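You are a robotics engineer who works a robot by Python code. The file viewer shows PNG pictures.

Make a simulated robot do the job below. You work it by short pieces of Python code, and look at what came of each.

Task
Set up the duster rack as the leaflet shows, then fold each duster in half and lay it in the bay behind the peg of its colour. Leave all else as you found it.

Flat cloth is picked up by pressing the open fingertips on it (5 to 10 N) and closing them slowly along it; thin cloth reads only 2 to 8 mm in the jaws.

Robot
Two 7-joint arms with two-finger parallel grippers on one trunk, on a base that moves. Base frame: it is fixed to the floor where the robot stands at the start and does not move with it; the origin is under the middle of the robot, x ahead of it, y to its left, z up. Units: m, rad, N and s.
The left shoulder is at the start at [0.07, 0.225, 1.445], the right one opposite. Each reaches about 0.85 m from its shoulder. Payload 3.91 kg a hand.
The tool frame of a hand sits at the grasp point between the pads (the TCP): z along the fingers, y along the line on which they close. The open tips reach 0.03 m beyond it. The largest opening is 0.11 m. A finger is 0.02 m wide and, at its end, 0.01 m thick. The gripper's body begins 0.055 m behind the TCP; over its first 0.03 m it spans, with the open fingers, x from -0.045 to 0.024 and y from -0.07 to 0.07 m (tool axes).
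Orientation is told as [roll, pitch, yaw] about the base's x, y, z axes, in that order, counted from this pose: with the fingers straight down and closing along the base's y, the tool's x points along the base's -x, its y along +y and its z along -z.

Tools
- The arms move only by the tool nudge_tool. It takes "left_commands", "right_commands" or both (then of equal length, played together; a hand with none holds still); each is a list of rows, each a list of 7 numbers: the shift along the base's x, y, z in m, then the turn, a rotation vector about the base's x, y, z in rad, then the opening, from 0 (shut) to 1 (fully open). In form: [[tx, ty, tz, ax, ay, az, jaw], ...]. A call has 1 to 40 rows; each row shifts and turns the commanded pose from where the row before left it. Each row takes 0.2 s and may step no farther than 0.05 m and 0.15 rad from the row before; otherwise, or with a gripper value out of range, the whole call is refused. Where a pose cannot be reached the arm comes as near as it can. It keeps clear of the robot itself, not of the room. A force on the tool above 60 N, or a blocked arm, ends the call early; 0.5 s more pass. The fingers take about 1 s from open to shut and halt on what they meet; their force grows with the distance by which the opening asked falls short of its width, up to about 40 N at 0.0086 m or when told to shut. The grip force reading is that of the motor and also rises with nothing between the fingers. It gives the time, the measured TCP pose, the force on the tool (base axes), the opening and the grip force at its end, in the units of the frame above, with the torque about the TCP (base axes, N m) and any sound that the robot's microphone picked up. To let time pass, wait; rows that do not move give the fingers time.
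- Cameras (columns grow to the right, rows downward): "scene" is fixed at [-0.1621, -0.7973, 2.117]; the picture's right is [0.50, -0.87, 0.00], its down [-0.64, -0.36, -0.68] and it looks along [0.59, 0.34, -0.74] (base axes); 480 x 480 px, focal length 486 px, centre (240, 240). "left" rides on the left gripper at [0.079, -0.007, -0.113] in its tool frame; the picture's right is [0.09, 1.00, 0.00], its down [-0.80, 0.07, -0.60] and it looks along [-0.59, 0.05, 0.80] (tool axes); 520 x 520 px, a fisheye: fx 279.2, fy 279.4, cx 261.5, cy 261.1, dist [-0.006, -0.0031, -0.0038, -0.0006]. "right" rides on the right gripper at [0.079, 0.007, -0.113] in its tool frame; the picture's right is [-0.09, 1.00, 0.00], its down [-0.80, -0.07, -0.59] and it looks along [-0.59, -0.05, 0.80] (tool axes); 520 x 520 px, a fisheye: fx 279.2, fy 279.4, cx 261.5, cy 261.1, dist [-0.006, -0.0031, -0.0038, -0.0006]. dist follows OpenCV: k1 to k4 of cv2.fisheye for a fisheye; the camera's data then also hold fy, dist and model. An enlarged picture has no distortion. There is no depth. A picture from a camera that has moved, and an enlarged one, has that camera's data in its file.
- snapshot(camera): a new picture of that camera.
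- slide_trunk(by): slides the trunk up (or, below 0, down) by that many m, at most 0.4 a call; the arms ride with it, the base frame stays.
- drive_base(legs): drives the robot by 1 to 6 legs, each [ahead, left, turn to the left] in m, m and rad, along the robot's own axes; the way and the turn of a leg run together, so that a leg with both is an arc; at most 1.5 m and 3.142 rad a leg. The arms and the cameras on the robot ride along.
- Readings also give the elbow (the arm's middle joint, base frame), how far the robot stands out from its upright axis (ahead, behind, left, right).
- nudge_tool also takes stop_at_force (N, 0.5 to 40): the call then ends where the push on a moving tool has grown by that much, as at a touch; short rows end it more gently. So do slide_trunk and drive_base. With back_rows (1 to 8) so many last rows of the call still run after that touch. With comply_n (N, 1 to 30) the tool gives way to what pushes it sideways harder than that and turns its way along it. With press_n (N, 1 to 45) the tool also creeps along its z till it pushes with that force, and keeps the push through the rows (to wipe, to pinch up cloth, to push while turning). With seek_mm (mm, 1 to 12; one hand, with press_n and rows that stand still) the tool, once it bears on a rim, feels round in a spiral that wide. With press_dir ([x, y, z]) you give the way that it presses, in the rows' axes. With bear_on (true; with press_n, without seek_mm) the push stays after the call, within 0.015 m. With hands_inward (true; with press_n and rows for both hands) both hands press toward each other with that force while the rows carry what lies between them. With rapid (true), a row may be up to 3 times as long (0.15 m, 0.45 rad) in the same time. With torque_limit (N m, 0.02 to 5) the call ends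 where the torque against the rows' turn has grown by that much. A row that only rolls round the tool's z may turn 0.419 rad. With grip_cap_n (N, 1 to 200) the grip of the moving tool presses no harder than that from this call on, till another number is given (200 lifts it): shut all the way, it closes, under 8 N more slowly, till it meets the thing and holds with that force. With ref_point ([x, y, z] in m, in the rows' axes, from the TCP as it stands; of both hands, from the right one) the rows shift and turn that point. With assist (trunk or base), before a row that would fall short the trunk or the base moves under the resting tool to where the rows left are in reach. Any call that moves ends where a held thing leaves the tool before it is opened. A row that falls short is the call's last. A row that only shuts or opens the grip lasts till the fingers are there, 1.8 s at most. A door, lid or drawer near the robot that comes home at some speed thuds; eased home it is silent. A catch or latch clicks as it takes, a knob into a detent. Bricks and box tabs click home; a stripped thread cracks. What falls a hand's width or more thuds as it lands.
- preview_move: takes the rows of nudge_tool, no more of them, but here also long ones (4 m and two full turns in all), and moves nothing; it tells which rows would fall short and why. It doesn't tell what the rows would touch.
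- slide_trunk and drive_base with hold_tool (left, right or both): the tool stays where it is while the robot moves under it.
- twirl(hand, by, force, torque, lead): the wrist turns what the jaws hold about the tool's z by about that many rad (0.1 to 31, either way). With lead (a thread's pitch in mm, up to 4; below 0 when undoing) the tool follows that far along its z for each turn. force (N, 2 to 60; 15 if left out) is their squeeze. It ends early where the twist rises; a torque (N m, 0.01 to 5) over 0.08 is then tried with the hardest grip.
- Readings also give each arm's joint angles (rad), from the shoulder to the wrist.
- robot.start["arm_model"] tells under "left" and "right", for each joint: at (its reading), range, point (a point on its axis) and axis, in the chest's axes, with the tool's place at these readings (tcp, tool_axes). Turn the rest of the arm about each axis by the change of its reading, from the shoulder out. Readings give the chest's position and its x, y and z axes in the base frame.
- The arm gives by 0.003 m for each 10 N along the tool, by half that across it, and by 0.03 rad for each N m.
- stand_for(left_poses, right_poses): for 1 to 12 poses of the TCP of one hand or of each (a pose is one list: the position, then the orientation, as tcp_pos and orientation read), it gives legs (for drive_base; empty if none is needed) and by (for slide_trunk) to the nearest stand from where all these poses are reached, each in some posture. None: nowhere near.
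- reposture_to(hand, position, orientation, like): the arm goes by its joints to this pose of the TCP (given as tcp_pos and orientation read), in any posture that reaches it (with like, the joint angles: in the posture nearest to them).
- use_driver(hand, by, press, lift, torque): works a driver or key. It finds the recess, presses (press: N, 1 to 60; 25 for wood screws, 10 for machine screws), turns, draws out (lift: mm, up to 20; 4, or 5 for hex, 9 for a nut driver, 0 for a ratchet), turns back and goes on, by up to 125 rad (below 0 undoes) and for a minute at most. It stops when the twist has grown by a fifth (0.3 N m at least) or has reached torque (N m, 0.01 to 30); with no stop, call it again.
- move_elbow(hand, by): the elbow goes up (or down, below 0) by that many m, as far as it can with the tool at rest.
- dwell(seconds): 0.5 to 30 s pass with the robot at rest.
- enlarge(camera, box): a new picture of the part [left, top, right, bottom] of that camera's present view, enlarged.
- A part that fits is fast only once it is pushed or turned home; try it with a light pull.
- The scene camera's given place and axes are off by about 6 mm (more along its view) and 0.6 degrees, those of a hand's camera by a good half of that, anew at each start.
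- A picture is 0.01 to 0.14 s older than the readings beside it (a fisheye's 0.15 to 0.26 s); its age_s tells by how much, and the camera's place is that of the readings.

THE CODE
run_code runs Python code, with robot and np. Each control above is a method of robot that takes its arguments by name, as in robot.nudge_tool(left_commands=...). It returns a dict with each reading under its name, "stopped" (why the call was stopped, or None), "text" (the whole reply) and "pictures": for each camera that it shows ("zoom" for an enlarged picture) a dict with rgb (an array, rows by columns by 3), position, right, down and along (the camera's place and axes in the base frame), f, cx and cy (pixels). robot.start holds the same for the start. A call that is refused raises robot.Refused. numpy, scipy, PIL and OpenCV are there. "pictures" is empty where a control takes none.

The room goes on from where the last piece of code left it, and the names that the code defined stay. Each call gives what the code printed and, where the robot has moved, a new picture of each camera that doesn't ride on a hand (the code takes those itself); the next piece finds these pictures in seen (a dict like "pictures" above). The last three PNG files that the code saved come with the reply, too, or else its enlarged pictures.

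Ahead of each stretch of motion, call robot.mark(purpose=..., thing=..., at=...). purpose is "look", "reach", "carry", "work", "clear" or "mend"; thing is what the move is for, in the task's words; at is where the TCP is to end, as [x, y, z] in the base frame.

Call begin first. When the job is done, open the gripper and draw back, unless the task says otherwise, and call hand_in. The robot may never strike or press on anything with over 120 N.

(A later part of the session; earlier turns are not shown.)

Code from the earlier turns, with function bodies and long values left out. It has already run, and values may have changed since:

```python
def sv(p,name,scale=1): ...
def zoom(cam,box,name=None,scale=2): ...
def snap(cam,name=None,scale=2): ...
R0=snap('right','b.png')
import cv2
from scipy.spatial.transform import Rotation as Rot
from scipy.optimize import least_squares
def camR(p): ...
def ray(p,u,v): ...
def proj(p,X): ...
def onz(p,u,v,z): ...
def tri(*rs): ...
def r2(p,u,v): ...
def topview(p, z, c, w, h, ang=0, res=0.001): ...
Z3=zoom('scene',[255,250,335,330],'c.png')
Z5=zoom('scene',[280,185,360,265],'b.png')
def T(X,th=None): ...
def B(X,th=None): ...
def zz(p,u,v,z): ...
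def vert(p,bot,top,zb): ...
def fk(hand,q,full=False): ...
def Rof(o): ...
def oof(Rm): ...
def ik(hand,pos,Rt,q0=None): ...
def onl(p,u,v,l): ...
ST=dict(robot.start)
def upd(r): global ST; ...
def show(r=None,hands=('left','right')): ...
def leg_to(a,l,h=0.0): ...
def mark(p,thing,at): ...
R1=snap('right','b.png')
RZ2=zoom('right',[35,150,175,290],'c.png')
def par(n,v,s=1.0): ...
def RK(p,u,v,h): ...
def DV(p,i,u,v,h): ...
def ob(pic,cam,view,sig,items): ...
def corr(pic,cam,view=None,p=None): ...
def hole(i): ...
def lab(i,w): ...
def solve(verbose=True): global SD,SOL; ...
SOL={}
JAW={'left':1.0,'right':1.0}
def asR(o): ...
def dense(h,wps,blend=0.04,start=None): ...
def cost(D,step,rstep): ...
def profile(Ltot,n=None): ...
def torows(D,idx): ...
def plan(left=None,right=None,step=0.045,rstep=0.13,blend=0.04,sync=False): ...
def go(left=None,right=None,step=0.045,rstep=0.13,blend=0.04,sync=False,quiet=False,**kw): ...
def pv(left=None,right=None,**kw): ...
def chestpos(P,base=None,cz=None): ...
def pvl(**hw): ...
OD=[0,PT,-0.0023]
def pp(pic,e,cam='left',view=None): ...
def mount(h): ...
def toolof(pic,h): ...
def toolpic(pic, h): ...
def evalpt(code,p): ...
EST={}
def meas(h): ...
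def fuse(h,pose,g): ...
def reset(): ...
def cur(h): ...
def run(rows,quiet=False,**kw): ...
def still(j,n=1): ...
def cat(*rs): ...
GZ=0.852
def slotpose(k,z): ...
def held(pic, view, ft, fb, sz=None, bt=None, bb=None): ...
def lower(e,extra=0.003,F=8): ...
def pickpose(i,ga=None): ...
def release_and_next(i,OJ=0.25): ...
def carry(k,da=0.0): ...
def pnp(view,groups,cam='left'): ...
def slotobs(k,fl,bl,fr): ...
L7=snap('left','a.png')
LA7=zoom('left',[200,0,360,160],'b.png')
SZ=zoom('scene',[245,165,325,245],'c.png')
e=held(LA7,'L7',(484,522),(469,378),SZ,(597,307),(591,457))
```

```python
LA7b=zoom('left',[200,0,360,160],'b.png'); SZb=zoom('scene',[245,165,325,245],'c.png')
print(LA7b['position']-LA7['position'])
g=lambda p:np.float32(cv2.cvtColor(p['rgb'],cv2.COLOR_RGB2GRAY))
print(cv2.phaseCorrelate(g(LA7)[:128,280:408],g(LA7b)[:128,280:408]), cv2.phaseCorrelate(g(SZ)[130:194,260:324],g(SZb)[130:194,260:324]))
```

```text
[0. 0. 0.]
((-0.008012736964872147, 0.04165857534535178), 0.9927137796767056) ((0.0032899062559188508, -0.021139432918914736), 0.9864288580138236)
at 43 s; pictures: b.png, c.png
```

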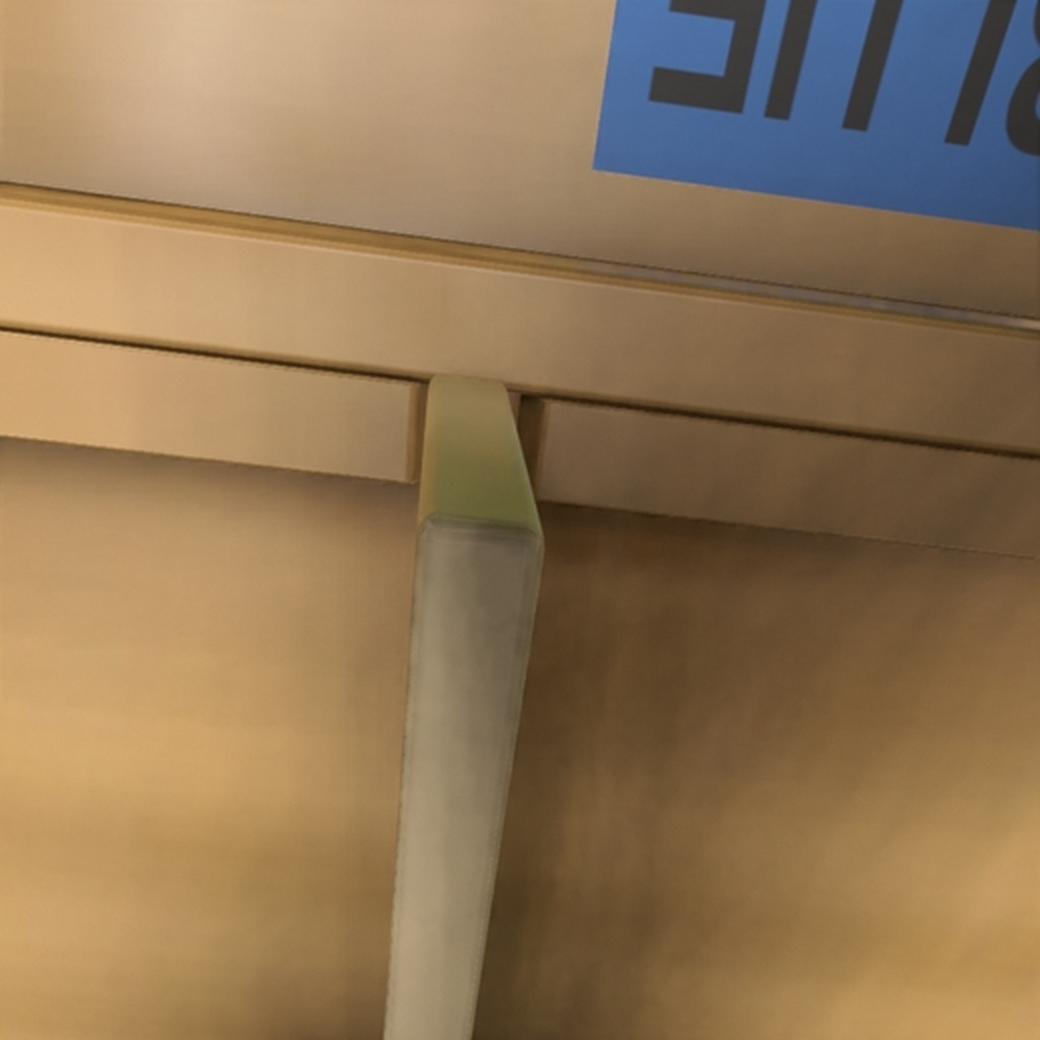

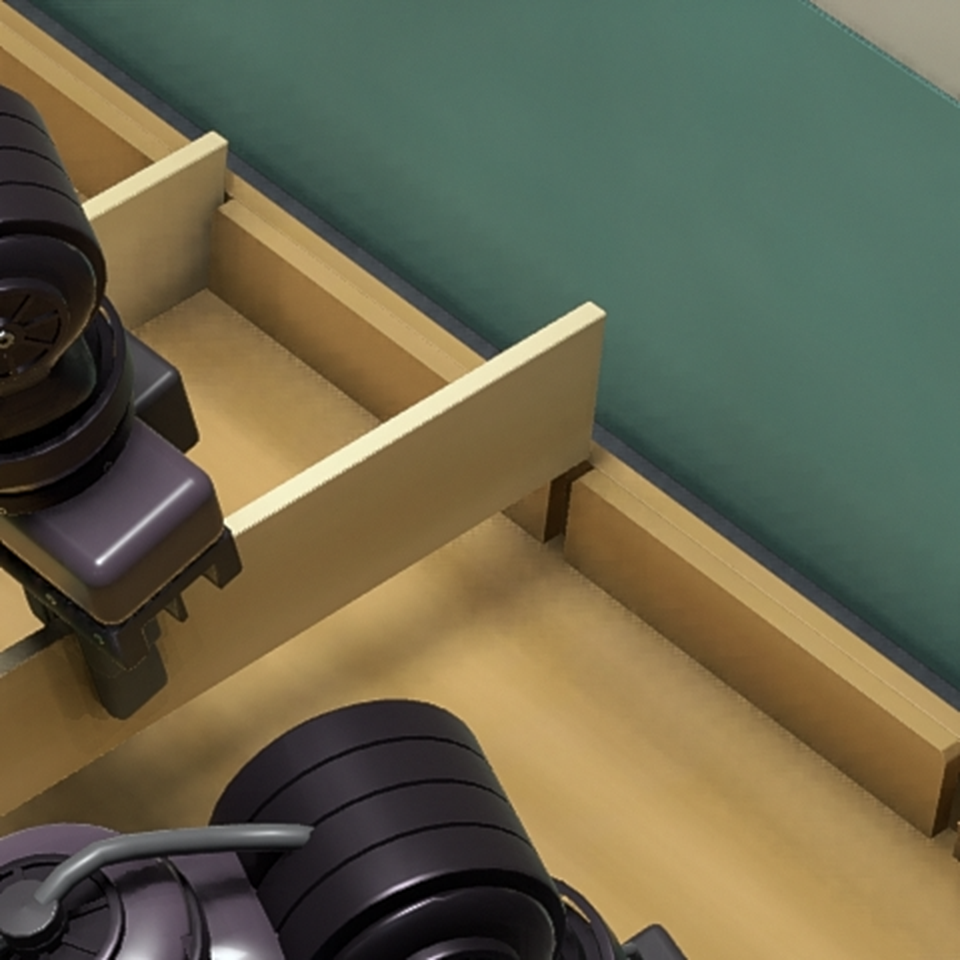

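```python
def damp(e,g=0.8): return (e[0]*np.array([g,g,1]),e[1]*g)
mark('work','divider of the duster rack',slotpose(3,0.851))
r=lower(damp(e,0.85),extra=0.008,F=10)
SZ=zoom('scene',[245,165,325,245],'c.png'); LA5=zoom('left',[200,0,360,160],'b.png')
```

```text
left meas-cmd mm [-3.1 -1.4 28.1] mrad [ 0. -8. -4.]
t 45.3 stopped: stopped in row 7 (left hand): the force on the tool changed by as much as was asked; the commanded pose now lies on the row's line, as far along as the tool got
left T [0.976  0.0955 0.8721] rpy [-0.001  -0.308  -0.0009] F [-4.9 -0.1 -1. ] M [-0.02  0.21  0.04] gap 0.0076 39.4 q [ 0.33 -0.1  -0.74  1.27  0.28 -1.34  0.48]
base [0.4585 0.1384] -0.0049 chest z 1.3458
  > left joints allow a turn about the tool's z of: [6.109, 0.0]
  > stopped in row 7 (left hand): the force on the tool changed by as much as was asked; the commanded pose now lies on the row's line, as far along as the tool got
at 45 s; pictures: scene, c.png, b.png
```

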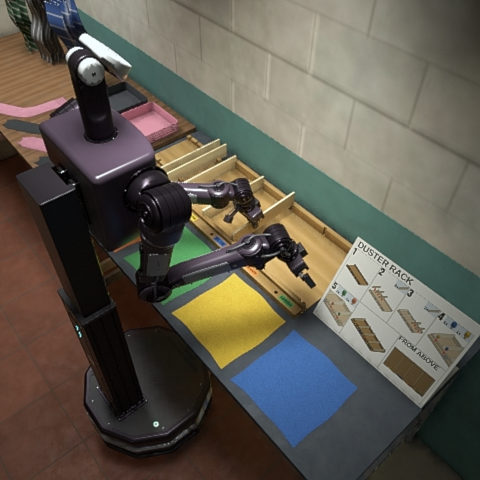

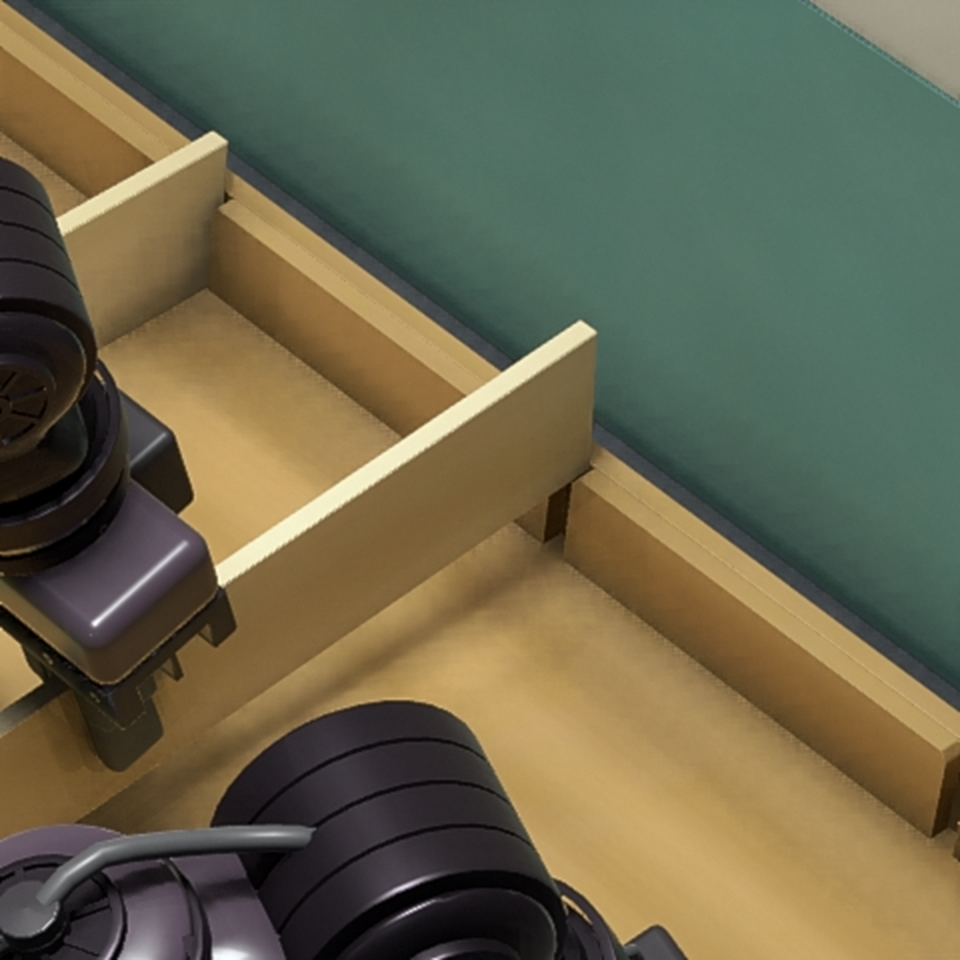

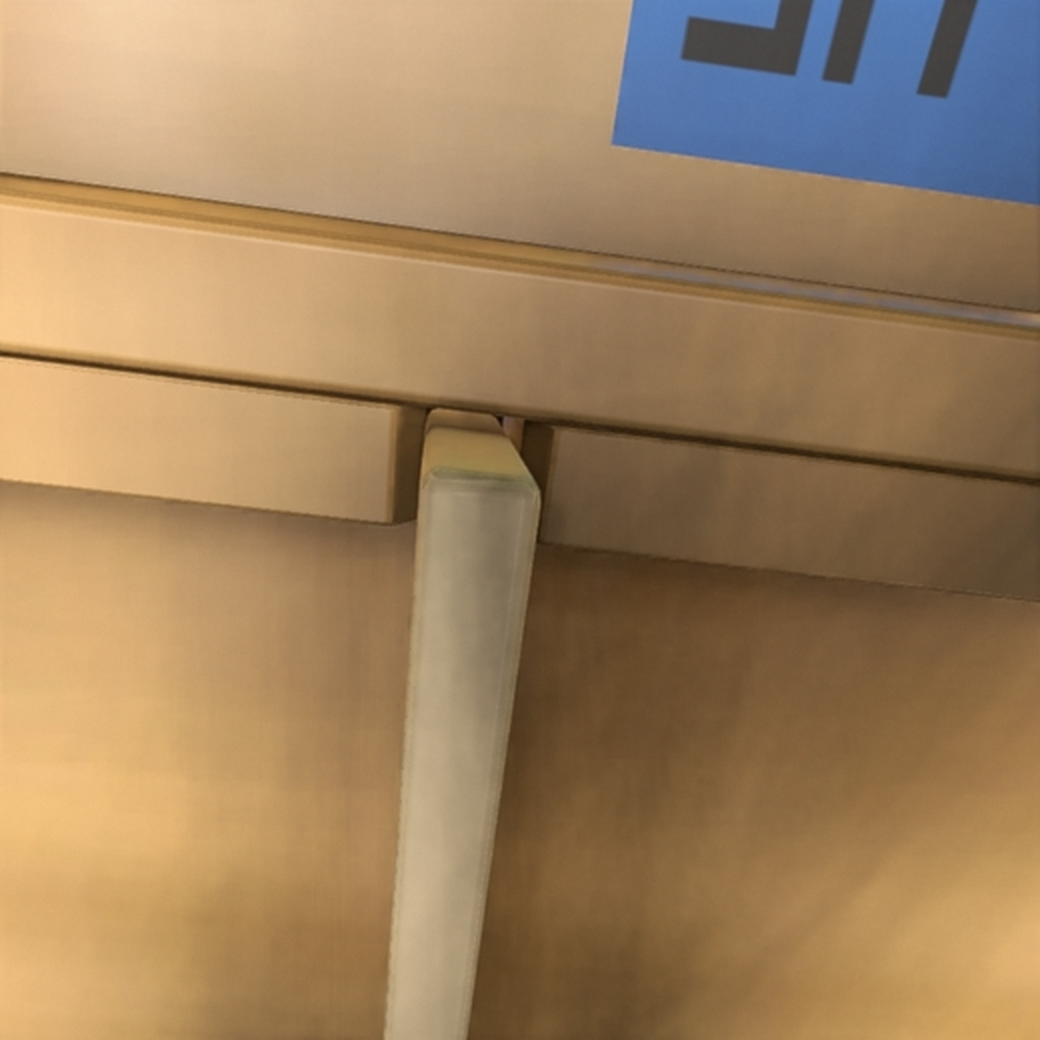

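```python
def held(pic,view,ft,fb=None,sz=None,bt=None,bb=None,free=False):
    c=corr(pic,'left',view); p=SOL; zh=cur('left')[0][2]-GZ+p['sf']
    def P(x,u,v,h):
        return B(RK(p,*(np.array([x[0],x[1],x[2]])+Rot.from_euler('xyz',[x[3],x[4],x[5]]).apply([u,v,h]))))
    L=p['Ld']/2; H=p['dh']; dt=p['dt']
    def f(x):
        r=[proj(c,P(x,-L,0,H))-np.array(ft)/2,[(x[2]-zh)/(0.004 if free else 0.0015),x[3]/0.005,x[4]/(0.1 if free else 0.005),x[5]/0.01]]
        if fb is not None: r+=[proj(c,P(x,-L,0,0))-np.array(fb)/2]
        if sz is not None:
            cs=corr(sz,'scene'); r+=[proj(cs,P(x,L,0,H))-np.array(bt)/2]
            if bb is not None: r+=[proj(cs,P(x,L,-dt/2,0))-np.array(bb)/2]
        return np.concatenate(r)
    v0=cur('left')[0][1]-p['rl']; s=least_squares(f,[0,v0,zh,0,0,0],x_scale=0.001); x=s.x
    k=round(x[1]/p['P']); print('du,dv,h mm',np.round([x[0]*1e3,(x[1]-k*p['P'])*1e3,x[2]*1e3],1),'rpy mrad',(x[3:]*1e3).round(1),'res',s.fun.round(1))
    o=RK(p,0,k*p['P'],0); print(' near bottom',((T(P(x,-L,0,0))-o)*1e3).round(1),'far bottom',((T(P(x,L,0,0))-o)*1e3).round(1),'Hs',p['Hs'])
    return np.array([x[0],x[1]-k*p['P'],x[2]]),x[3:]
pnp('L8',[(LA5,1.5,slotobs(3,(397,405),(390,523),(555,428))+[(lab(1,'BR'),(611,144))])])
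e=held(LA5,'L8',(481,475),(467,411),SZ,(589,326),(592,468),free=True)
```

```text
pnp [ 1.   0.  -1.8  0.9  0.6  0.1] res [-0.5  0.9 -0.   0.7  0.3 -0.1  0.6 -1.5]
du,dv,h mm [ 0.8 -0.9 34.8] rpy mrad [  2.2 -74.2  -3.7] res [ 0.3 -0.   1.1  0.4 -0.7 -0.4 -0.6  0.1  0.4  0.9 -0.7 -0.7]
 near bottom [-151.1    0.1   23.5] far bottom [152.7  -2.   46.1] Hs 0.15347861655055853
at 45 s; pictures: none, as the robot has not moved
```

```python
def trow(d=(0,0,0),rv=(0,0,0),j=0): return [*map(float,B(d)),*map(float,B(rv)),float(j)]
mark('mend','divider of the duster rack',slotpose(3,0.851))
rows=[trow((-0.0025,0,0.0005),(0,0.004,0.005))]+[trow((0.0004,0,0),(0,0.0155,0))]*4+[trow((0,0,-0.005))]*6
r=run({'left_commands':rows},stop_at_force=10)
SZ=zoom('scene',[245,165,325,245],'c.png'); LA5=zoom('left',[200,0,360,160],'b.png')
```

```text
left meas-cmd mm [ 3.4 -1.1  9.3] mrad [-2. 13. -2.]
t 48.5 stopped: stopped in row 11 (left hand): the force on the tool changed by as much as was asked; the commanded pose now lies on the row's line, as far along as the tool got
left T [0.9785 0.0944 0.8519] rpy [-0.003  -0.229   0.0021] F [ 0.7 -0.9  1.1] M [ 0.03 -0.05 -0.01] gap 0.0076 40.2 q [ 0.36 -0.13 -0.67  1.16  0.06 -1.34  0.64]
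base [0.4585 0.1384] -0.0049 chest z 1.3471
  > left joints allow a turn about the tool's z of: [6.109, 0.0]
  > stopped in row 11 (left hand): the force on the tool changed by as much as was asked; the commanded pose now lies on the row's line, as far along as the tool got
at 48 s; pictures: scene, c.png, b.png
```

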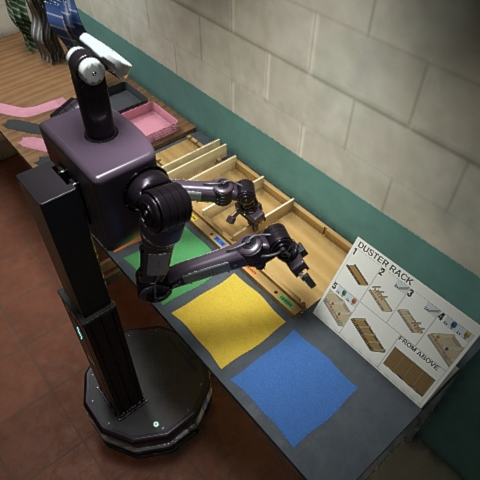

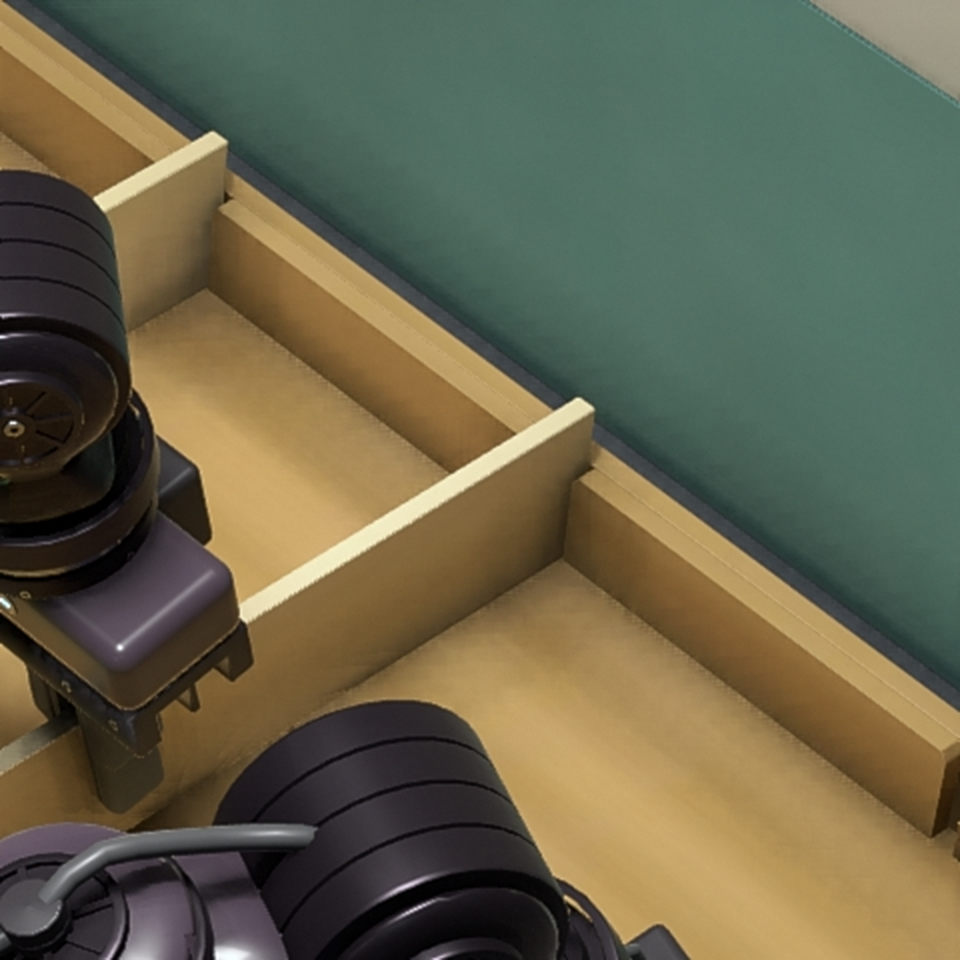

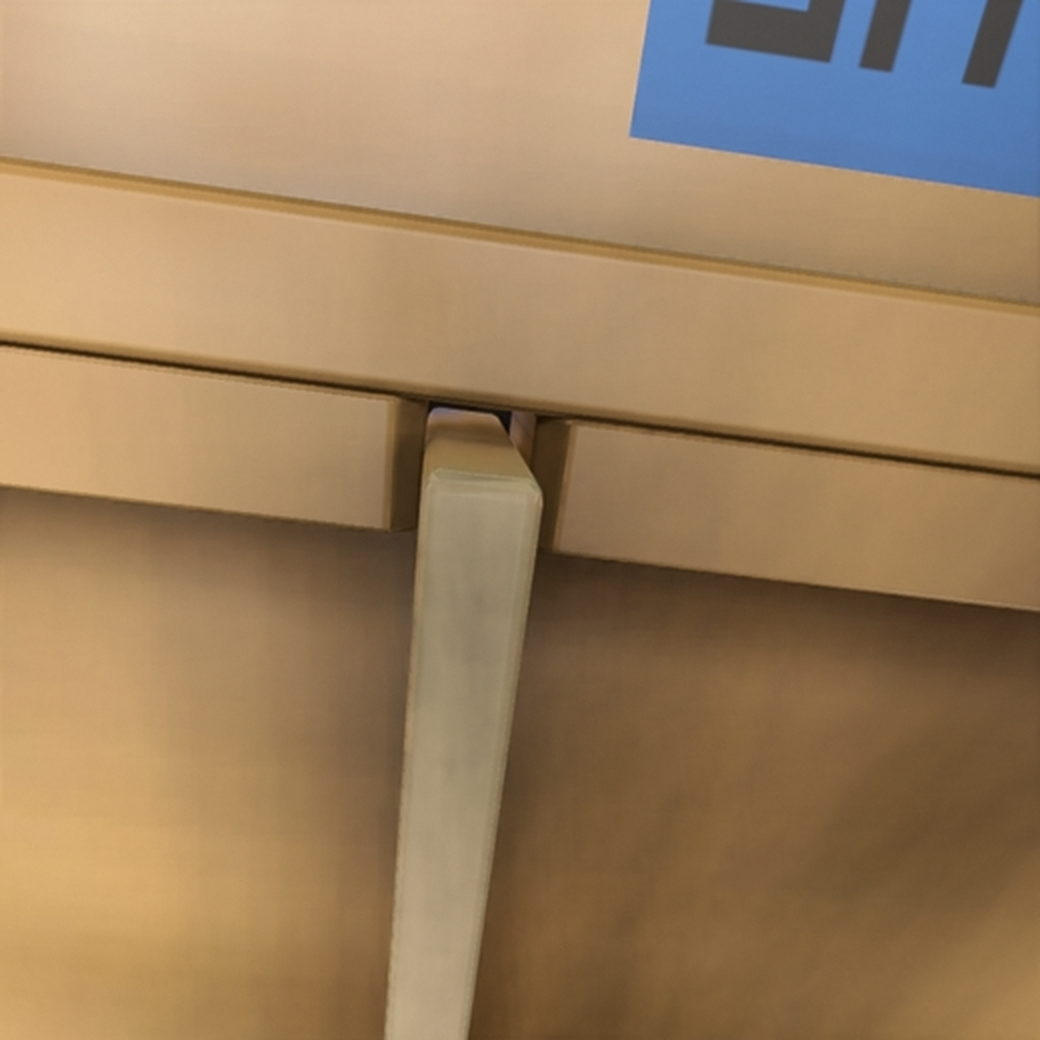

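```python
r=release_and_next(4)
assert 0.005<ST['left_finger_gap']<0.009
def drive(a,l,h=0.0,**kw):
    r=upd(robot.drive_base(legs=[leg_to(a,l,h)],**kw)); reset(); show(r); return r
mark('carry','divider of the duster rack',slotpose(4,0.851))
p,_=cur('left')
go(left=[([p[0],p[1],0.937],OD,0),([0.978,0.35,0.937],OD,0)],blend=0.014,step=0.042)
drive(0.46,-0.015)
s=slotpose(4,0.897)
pv(left=[([s[0],s[1]+0.015,0.937],OD,0),(s,OD,0),(slotpose(4,0.85),OD,0)])
```

```text
every row is in reach
left meas-cmd mm [ 0.3  1.3 -0.5] mrad [-1. -3.  1.]
t 54.5 stopped: None
left T [0.9983 0.5751 0.8515] rpy [-0.001  -0.303  -0.0009] F [ 1.2 -0.7  0. ] M [-0.03 -0.02 -0.01] gap 0.0075 40.2 q [ 0.27  0.11  0.57  1.25 -0.36 -1.26 -0.22]
base [0.4585 0.1384] -0.0049 chest z 1.3451
  > left joints allow a turn about the tool's z of: [4.538, -5.934]
left meas-cmd mm [-1.3 -0.6  0.5] mrad [-1. -4.  2.]
t 57.0 stopped: None
left T [0.9767 0.3494 0.9375] rpy [-0.001  -0.304   0.0001] F [ 0.2 -0.5 -1.1] M [-0.01  0.06  0.01] gap 0.0075 39.6 q [ 0.06  0.01 -0.    1.77 -0.19 -1.52  0.2 ]
base [0.4585 0.1384] -0.0049 chest z 1.3462
  > left joints allow a turn about the tool's z of: [4.363, -3.491]
t 59.9 stopped: None
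left T [0.9763 0.1932 0.9379] rpy [-0.     -0.303   0.0011] F [-0.1  0.3 -1.1] M [ 0.01  0.04 -0.02] gap 0.0075 39.7 q [ 0.06  0.01 -0.01  1.77 -0.19 -1.52  0.2 ]
right T [ 0.8846 -0.3806  0.9799] rpy [ 0.002  -0.498  -0.2959] F [-0.9  0.1 -0.8] M [0.03 0.   0.01] gap 0.11 0.0 q [-0.19 -0.16  0.53  2.15 -0.51 -1.4   0.26]
base [ 0.4614 -0.016 ] -0.0009 chest z 1.3475
10 rows: every row is in reach
at 60 s; pictures: scene
```

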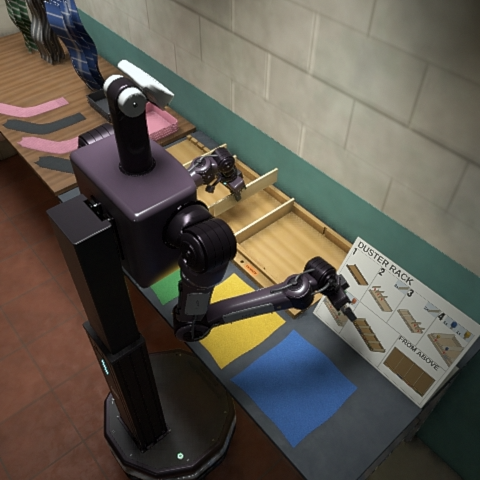

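```python
def arrive(s,o,ztop=0.937):
    p,_=cur('left')
    rows=plan(left=[([s[0],s[1],ztop],o,0),(s+[0,0,0.016],o,0)],blend=0.02,step=0.042)
    rows['left_commands']+=[trow((0,0,-0.007)),trow((0,0,-0.005)),trow((0,0,-0.004))]
    t=robot.preview_move(**rows)['text']; print(t); assert 'every row' in t
    return run(rows)
arrive(slotpose(4,0.895)+[0.0003,0,0],OD)
L9=snap('left','a.png'); LA9=zoom('left',[200,0,360,160],'b.png'); SZ=zoom('scene',[280,185,360,265],'c.png')
```

```text
every row is in reach
left meas-cmd mm [-0.1  1.9  0.9] mrad [-0. -3.  3.]
t 63.5 stopped: None
left T [ 0.9763 -0.0741  0.8959] rpy [-0.     -0.303   0.0011] F [-1.3 -0.  -1.4] M [ 0.01  0.06 -0.02] gap 0.0075 39.9 q [ 0.38 -0.09 -0.77  1.3   0.09 -1.41  0.69]
base [ 0.4614 -0.016 ] -0.0009 chest z 1.3476
  > left joints allow a turn about the tool's z of: [6.283, -0.349]
at 64 s; pictures: scene, a.png, b.png, c.png
```

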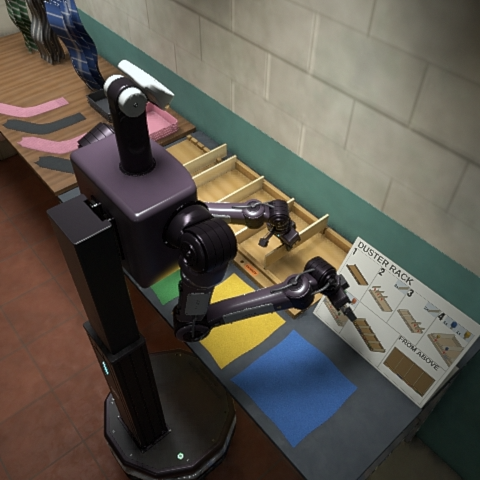

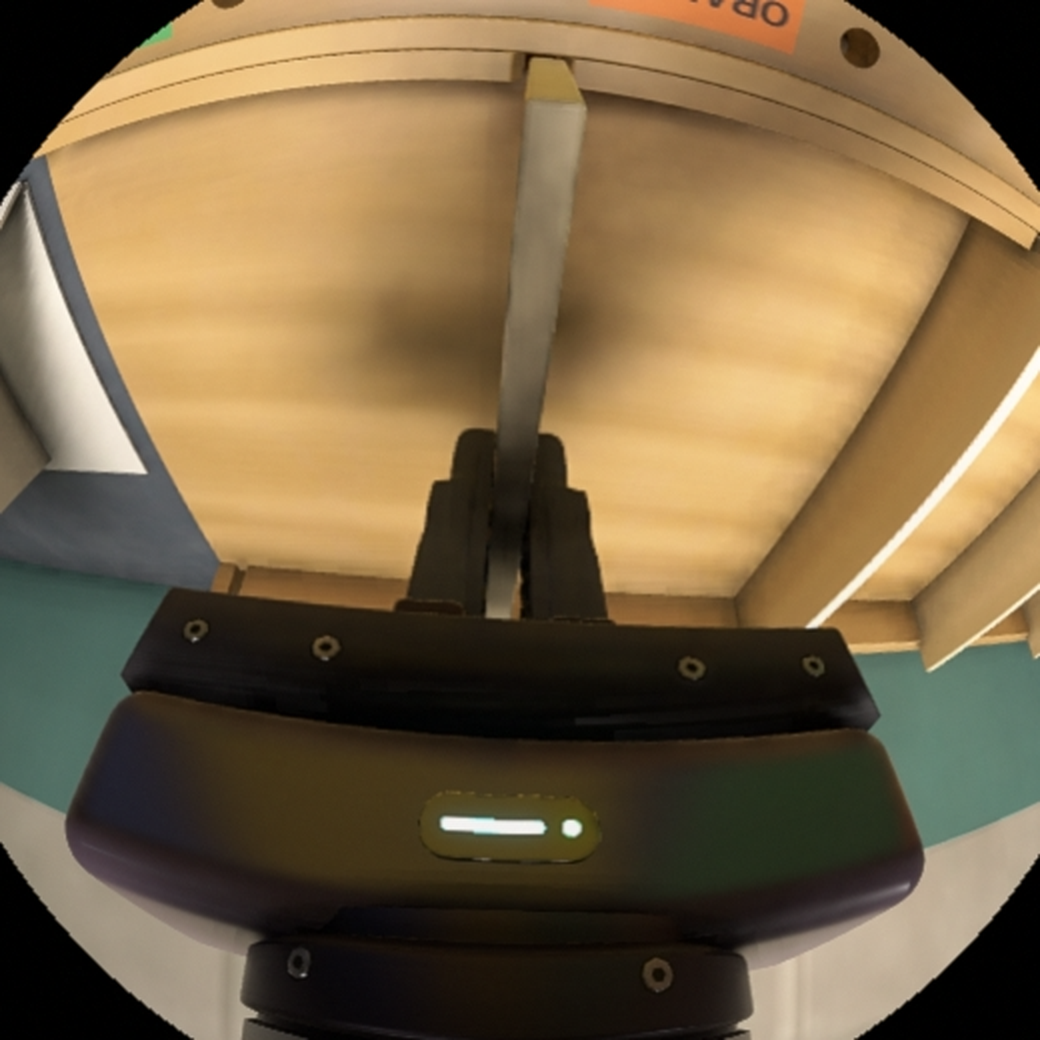

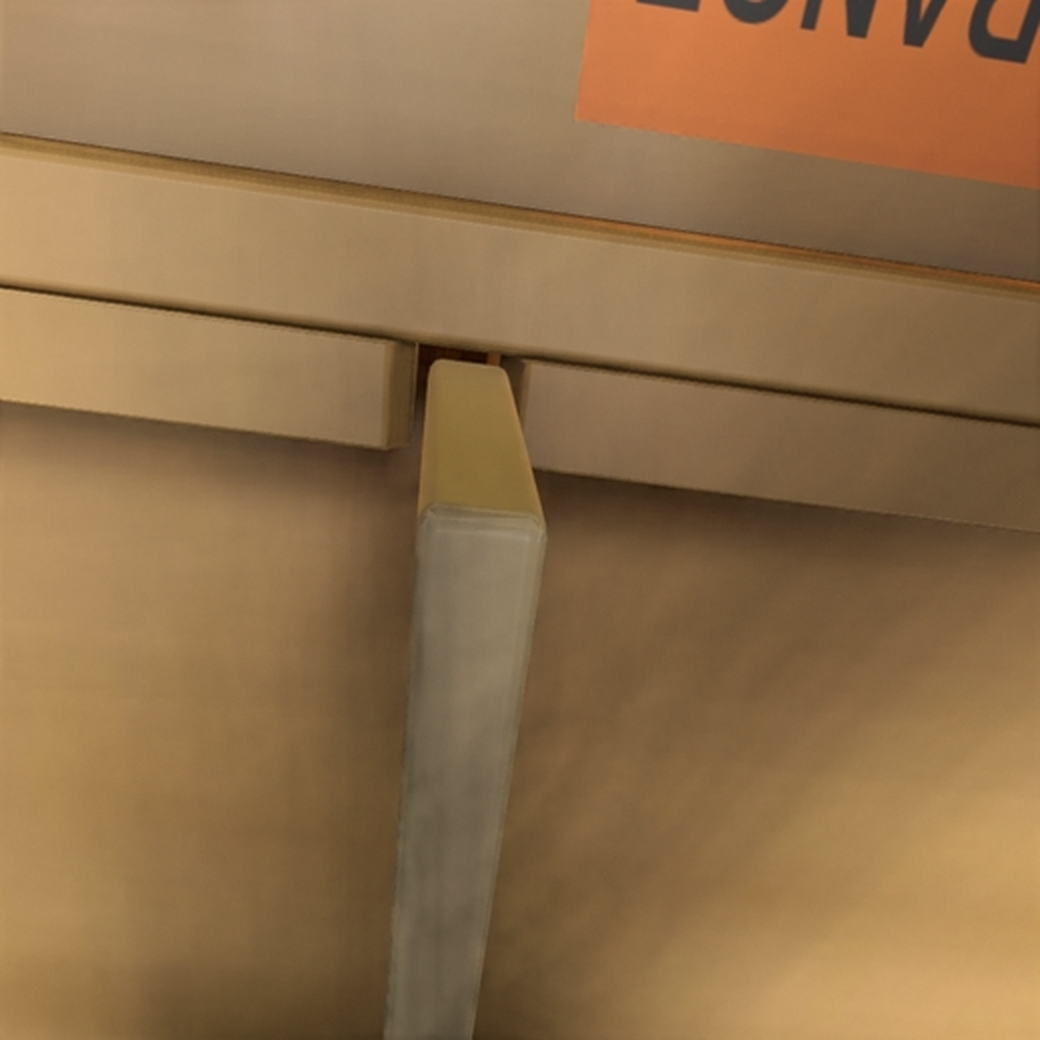

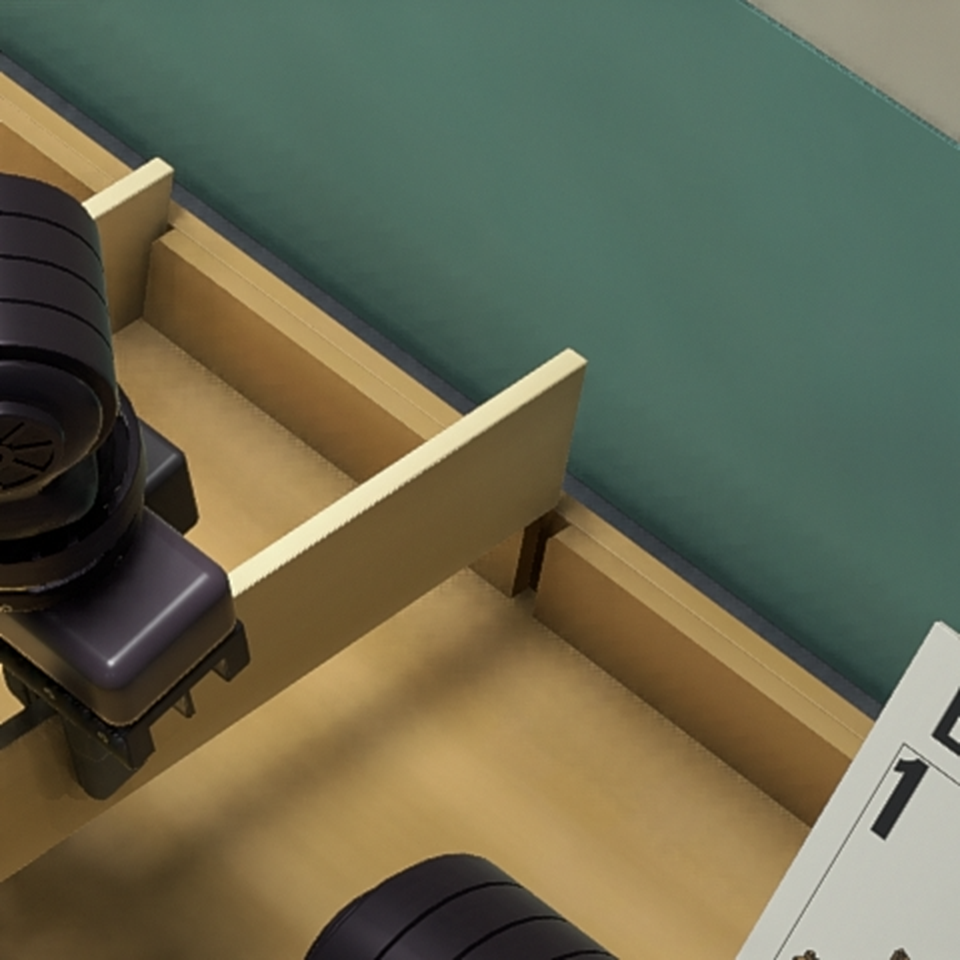

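```python
pnp('L9',[(LA9,1.5,slotobs(4,(392,339),(386,449),(528,361))+[(lab(2,'BR'),(575,119))]),(L9,1.0,[(hole(2),(860,48)),('R(Hi,-2*P+sw,hf)',(248,567))])])
e=held(LA9,'L9',(485,509),(469,362),SZ,(578,354),(557,508))
cs=corr(Z5,'scene'); c0=corr(R1,'right','R1')
print('leaf top',T(tri(r2(cs,937,622),r2(corr(R0,'right','R0'),114,880),r2(c0,72,802))[0]))
print('leaf bottom',T(onz(corr(Z3,'scene'),695/2,755/2,0.797)),T(onz(corr(RZ2,'right','R1'),340/2,580/2,0.797)))
```

```text
pnp [ 0.8 -1.  -3.5  1.8  0.7  0.1] res [-0.5  1.2 -0.1 -0.2  0.2 -0.1  0.4 -1.6  1.  -0.4 -0.2  0.7]
du,dv,h mm [-1.2  1.4 53.3] rpy mrad [-0.7  6.   3.8] res [ 0.1 -0.1 -0.1 -0.1  1.2  0.4 -0.1  0.1 -0.2  1.7  0.5 -1.9]
 near bottom [-153.5    1.2   54.2] far bottom [151.    1.5  52.4] Hs 0.15347861655055853
leaf top [ 1.0466 -0.2896  1.0552]
leaf bottom [ 0.8957 -0.2881  0.797 ] [ 0.8968 -0.2875  0.797 ]
at 64 s; pictures: none, as the robot has not moved
```

```python
mark('work','divider of the duster rack',slotpose(4,0.851))
r=lower(damp(e,0.75),extra=0.008,F=8)
SZ=zoom('scene',[280,185,360,265],'c.png'); LA5=zoom('left',[200,0,360,160],'b.png')
```

```text
left meas-cmd mm [ 0.1 -0.8  7.8] mrad [  4. -20.   2.]
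t 66.3 stopped: stopped in row 11 (left hand): the force on the tool changed by as much as was asked; the commanded pose now lies on the row's line, as far along as the tool got
left T [ 0.9775 -0.0772  0.8513] rpy [ 0.004  -0.321  -0.0039] F [-0.2 -0.2  0.3] M [ 0.02 -0.15 -0.03] gap 0.0075 39.8 q [ 0.37 -0.1  -0.8   1.17  0.11 -1.27  0.7 ]
base [ 0.4614 -0.016 ] -0.0009 chest z 1.3475
  > left joints allow a turn about the tool's z of: [6.109, 0.0]
  > stopped in row 11 (left hand): the force on the tool changed by as much as was asked; the commanded pose now lies on the row's line, as far along as the tool got
at 66 s; pictures: scene, c.png, b.png
```

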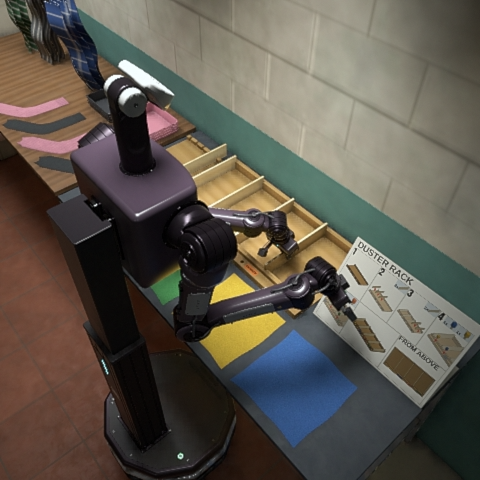

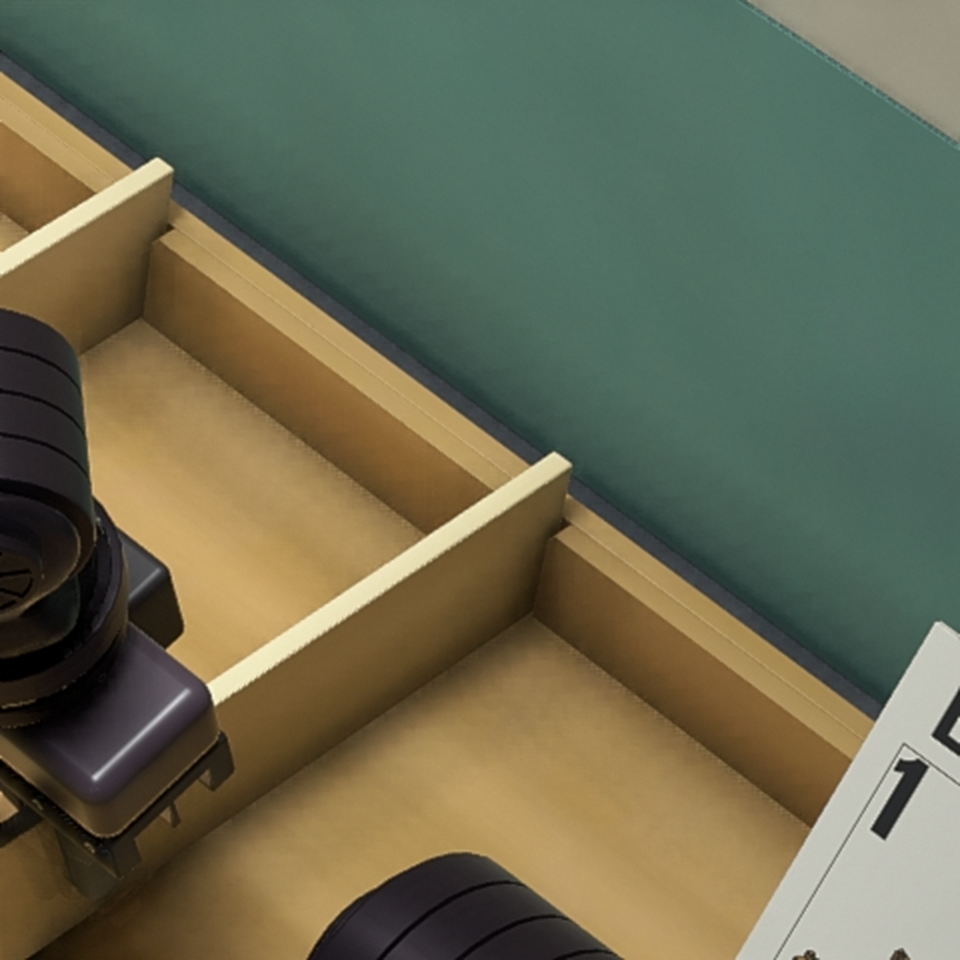

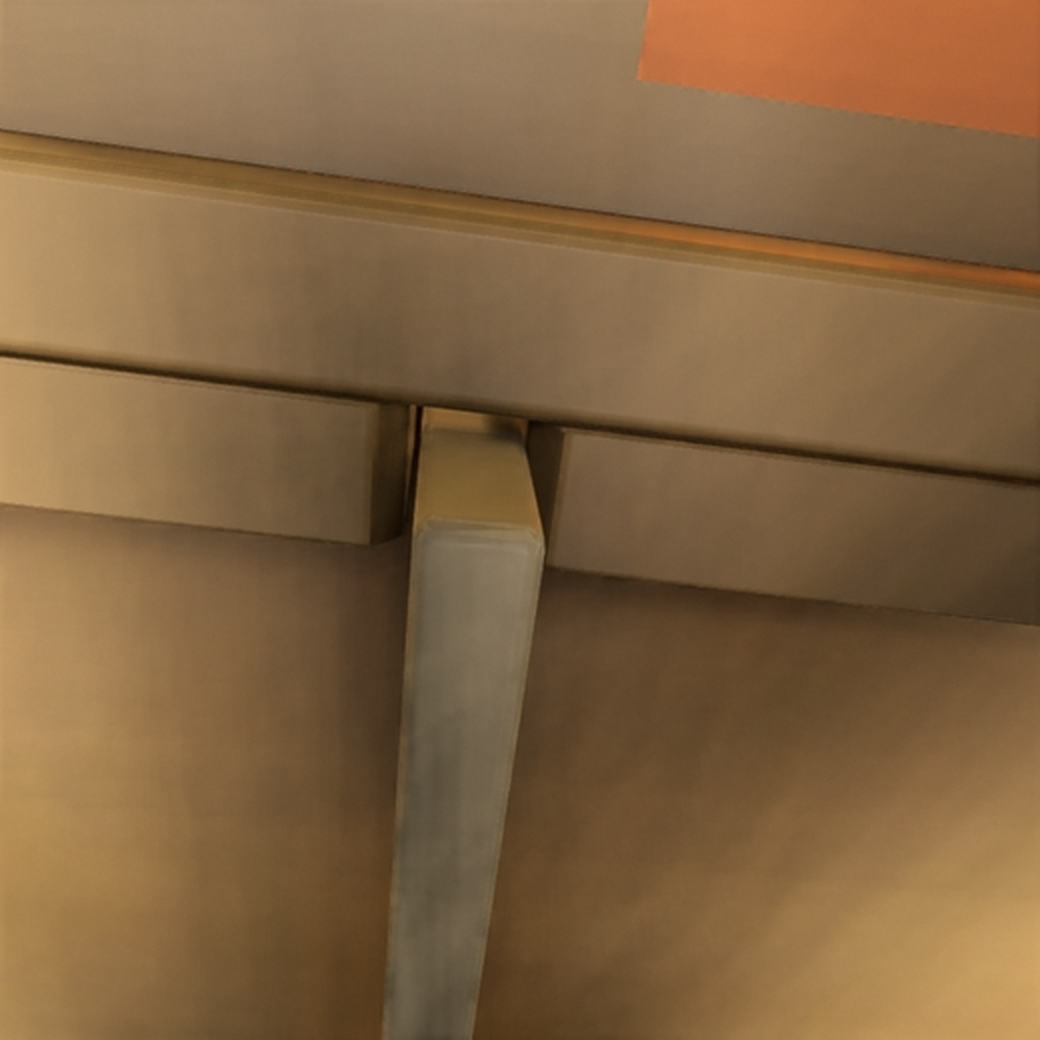

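```python
GA=0.06; GZ=0.853; OD0=OD; OD=[0,-0.5,-0.0023]
p,Rr=cur('left'); g=pickpose(5); print(g)
OJ=0.25
W=[([p[0],p[1],0.925],Rr,OJ),([g[0],g[1],0.925],OD,OJ),(g+[0,0,0.03],OD,OJ),(g,OD,OJ)]
JAW['left']=OJ
rows=plan(left=W,blend=[0.02,0.018,0.0],step=0.044); t=robot.preview_move(**rows)['text']; print(t)
assert 'every row' in t
mark('clear','divider of the duster rack',[p[0],p[1],0.915])
run({'left_commands':still(OJ)},quiet=True)
mark('reach','divider of the duster rack',g)
rows['left_commands']+=still(0)
run(rows)
L10=snap('left','a.png'); SZ=zoom('scene',[120,120,260,260],'c.png')
```

```text
[0.9577 0.5281 0.853 ]
every row is in reach
left meas-cmd mm [1.8 1.  0. ] mrad [-3. 17. -5.]
t 72.0 stopped: None
left T [0.9599 0.5293 0.8529] rpy [-0.005  -0.479  -0.0049] F [-0.5 -2.5  0.7] M [-0.05  0.07  0.05] gap 0.0076 39.3 q [ 0.32  0.18  0.96  1.13 -0.58 -1.13 -0.42]
base [ 0.4614 -0.016 ] -0.0009 chest z 1.3472
  > left joints allow a turn about the tool's z of: [4.189, -6.283]
at 72 s; pictures: scene, a.png, c.png
```

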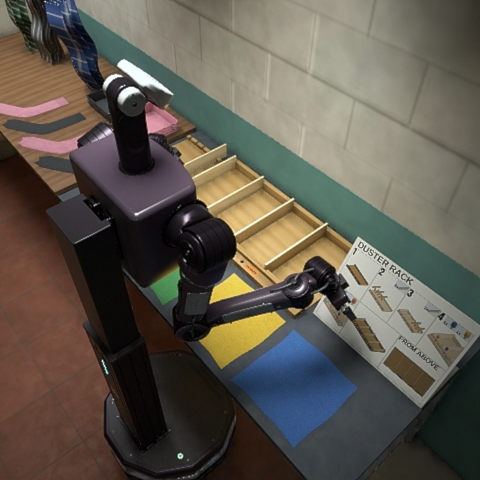

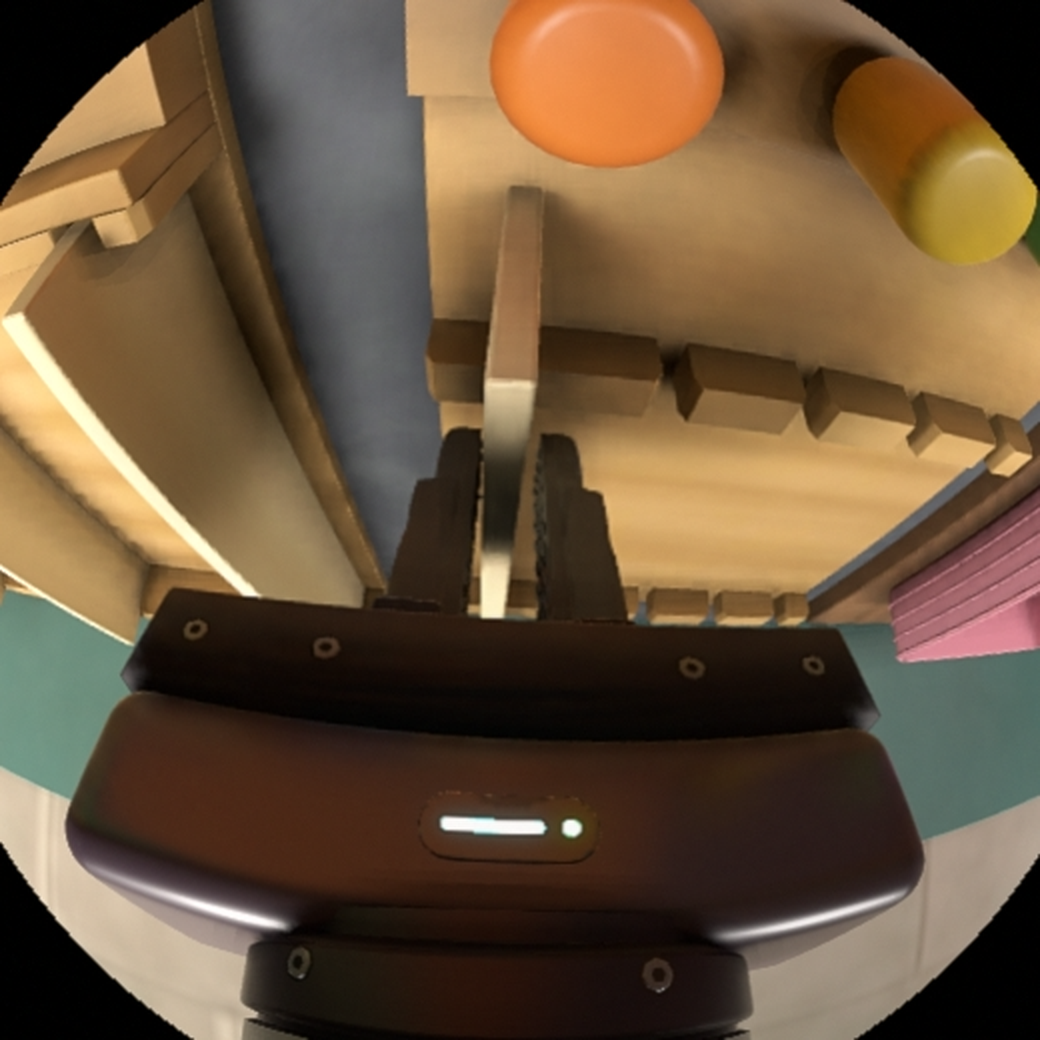

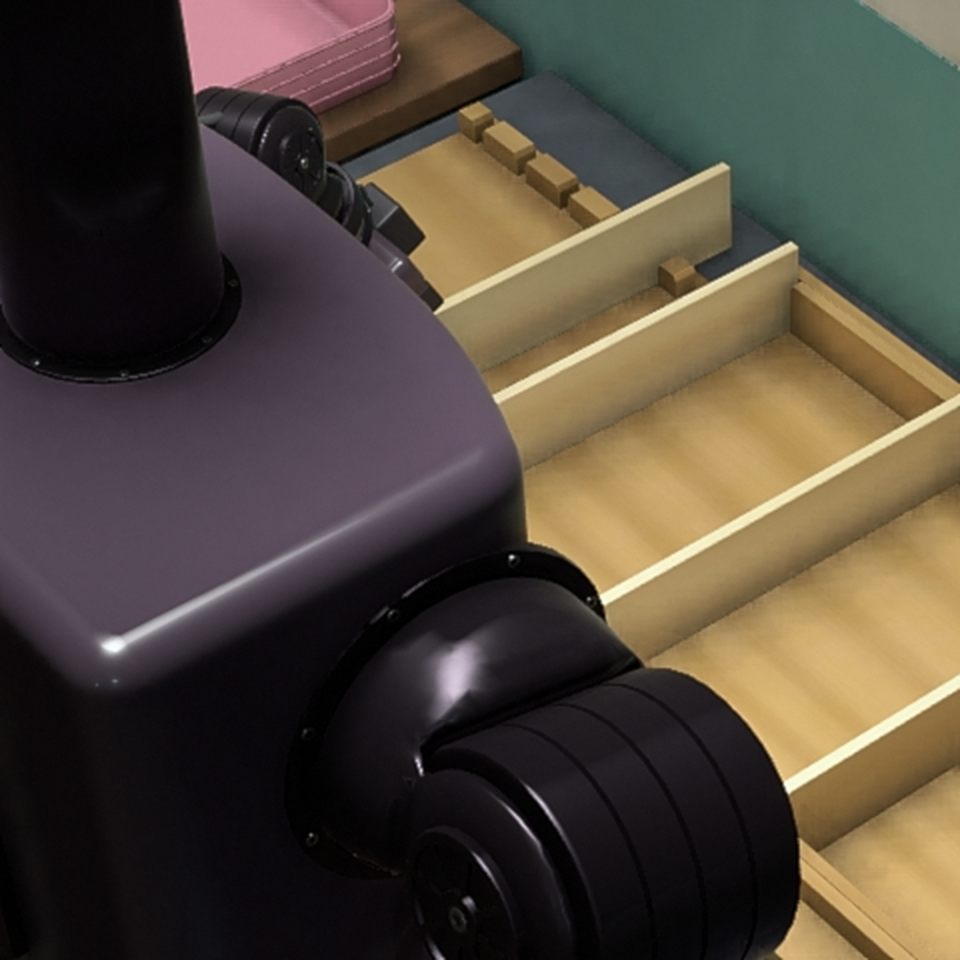

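```python
L10=snap('left'); LA10=zoom('left',[195,70,335,210],'b.png')
OD=[0,-0.481,-0.0023]; p,_=cur('left'); EST['left']=(p,Rof([-0.002,-0.481,-0.003]))
mark('carry','divider of the duster rack',slotpose(5,0.852))
W=[([p[0],p[1],0.938],OD,0),([0.937,0.15,0.938],OD,0)]
rows=plan(left=W,blend=0.014,step=0.042); t=robot.preview_move(**rows)['text']; print(t); assert 'every row' in t
run(rows)
drive(0.46,-0.16)
s=slotpose(5,0.896); print(s)
pv(left=[([s[0],s[1],0.938],OD,0),(s,OD,0),(slotpose(5,0.85),OD,0)])
L11=snap('left','a.png')
```

```text
every row is in reach
left meas-cmd mm [ 1.1  0.7 -0.7] mrad [ 3.  3. -0.]
t 75.0 stopped: None
left T [0.9381 0.1507 0.9373] rpy [ 0.003  -0.478  -0.0039] F [ 0.4  0.6 -0.8] M [0.   0.09 0.02] gap 0.0075 40.3 q [-0.13  0.2  -0.27  1.96 -0.   -1.32  0.33]
base [ 0.4614 -0.016 ] -0.0009 chest z 1.3468
  > left joints allow a turn about the tool's z of: [5.236, -1.92]
t 76.9 stopped: None
left T [0.9361 0.0001 0.9388] rpy [ 0.006  -0.479  -0.0039] F [ 0.3  0.4 -0.9] M [ 0.02  0.09 -0.04] gap 0.0075 39.9 q [-0.13  0.2  -0.26  1.96 -0.   -1.32  0.33]
right T [ 0.8829 -0.5286  0.98  ] rpy [ 0.002  -0.5    -0.2979] F [ 0.3  0.1 -0.1] M [0.02 0.02 0.  ] gap 0.11 0.1 q [-0.19 -0.16  0.53  2.15 -0.51 -1.4   0.26]
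base [ 0.4569 -0.1639] -0.0069 chest z 1.3468
[ 0.9357 -0.2477  0.896 ]
10 rows: every row is in reach
at 77 s; pictures: scene, b.png, a.png
```

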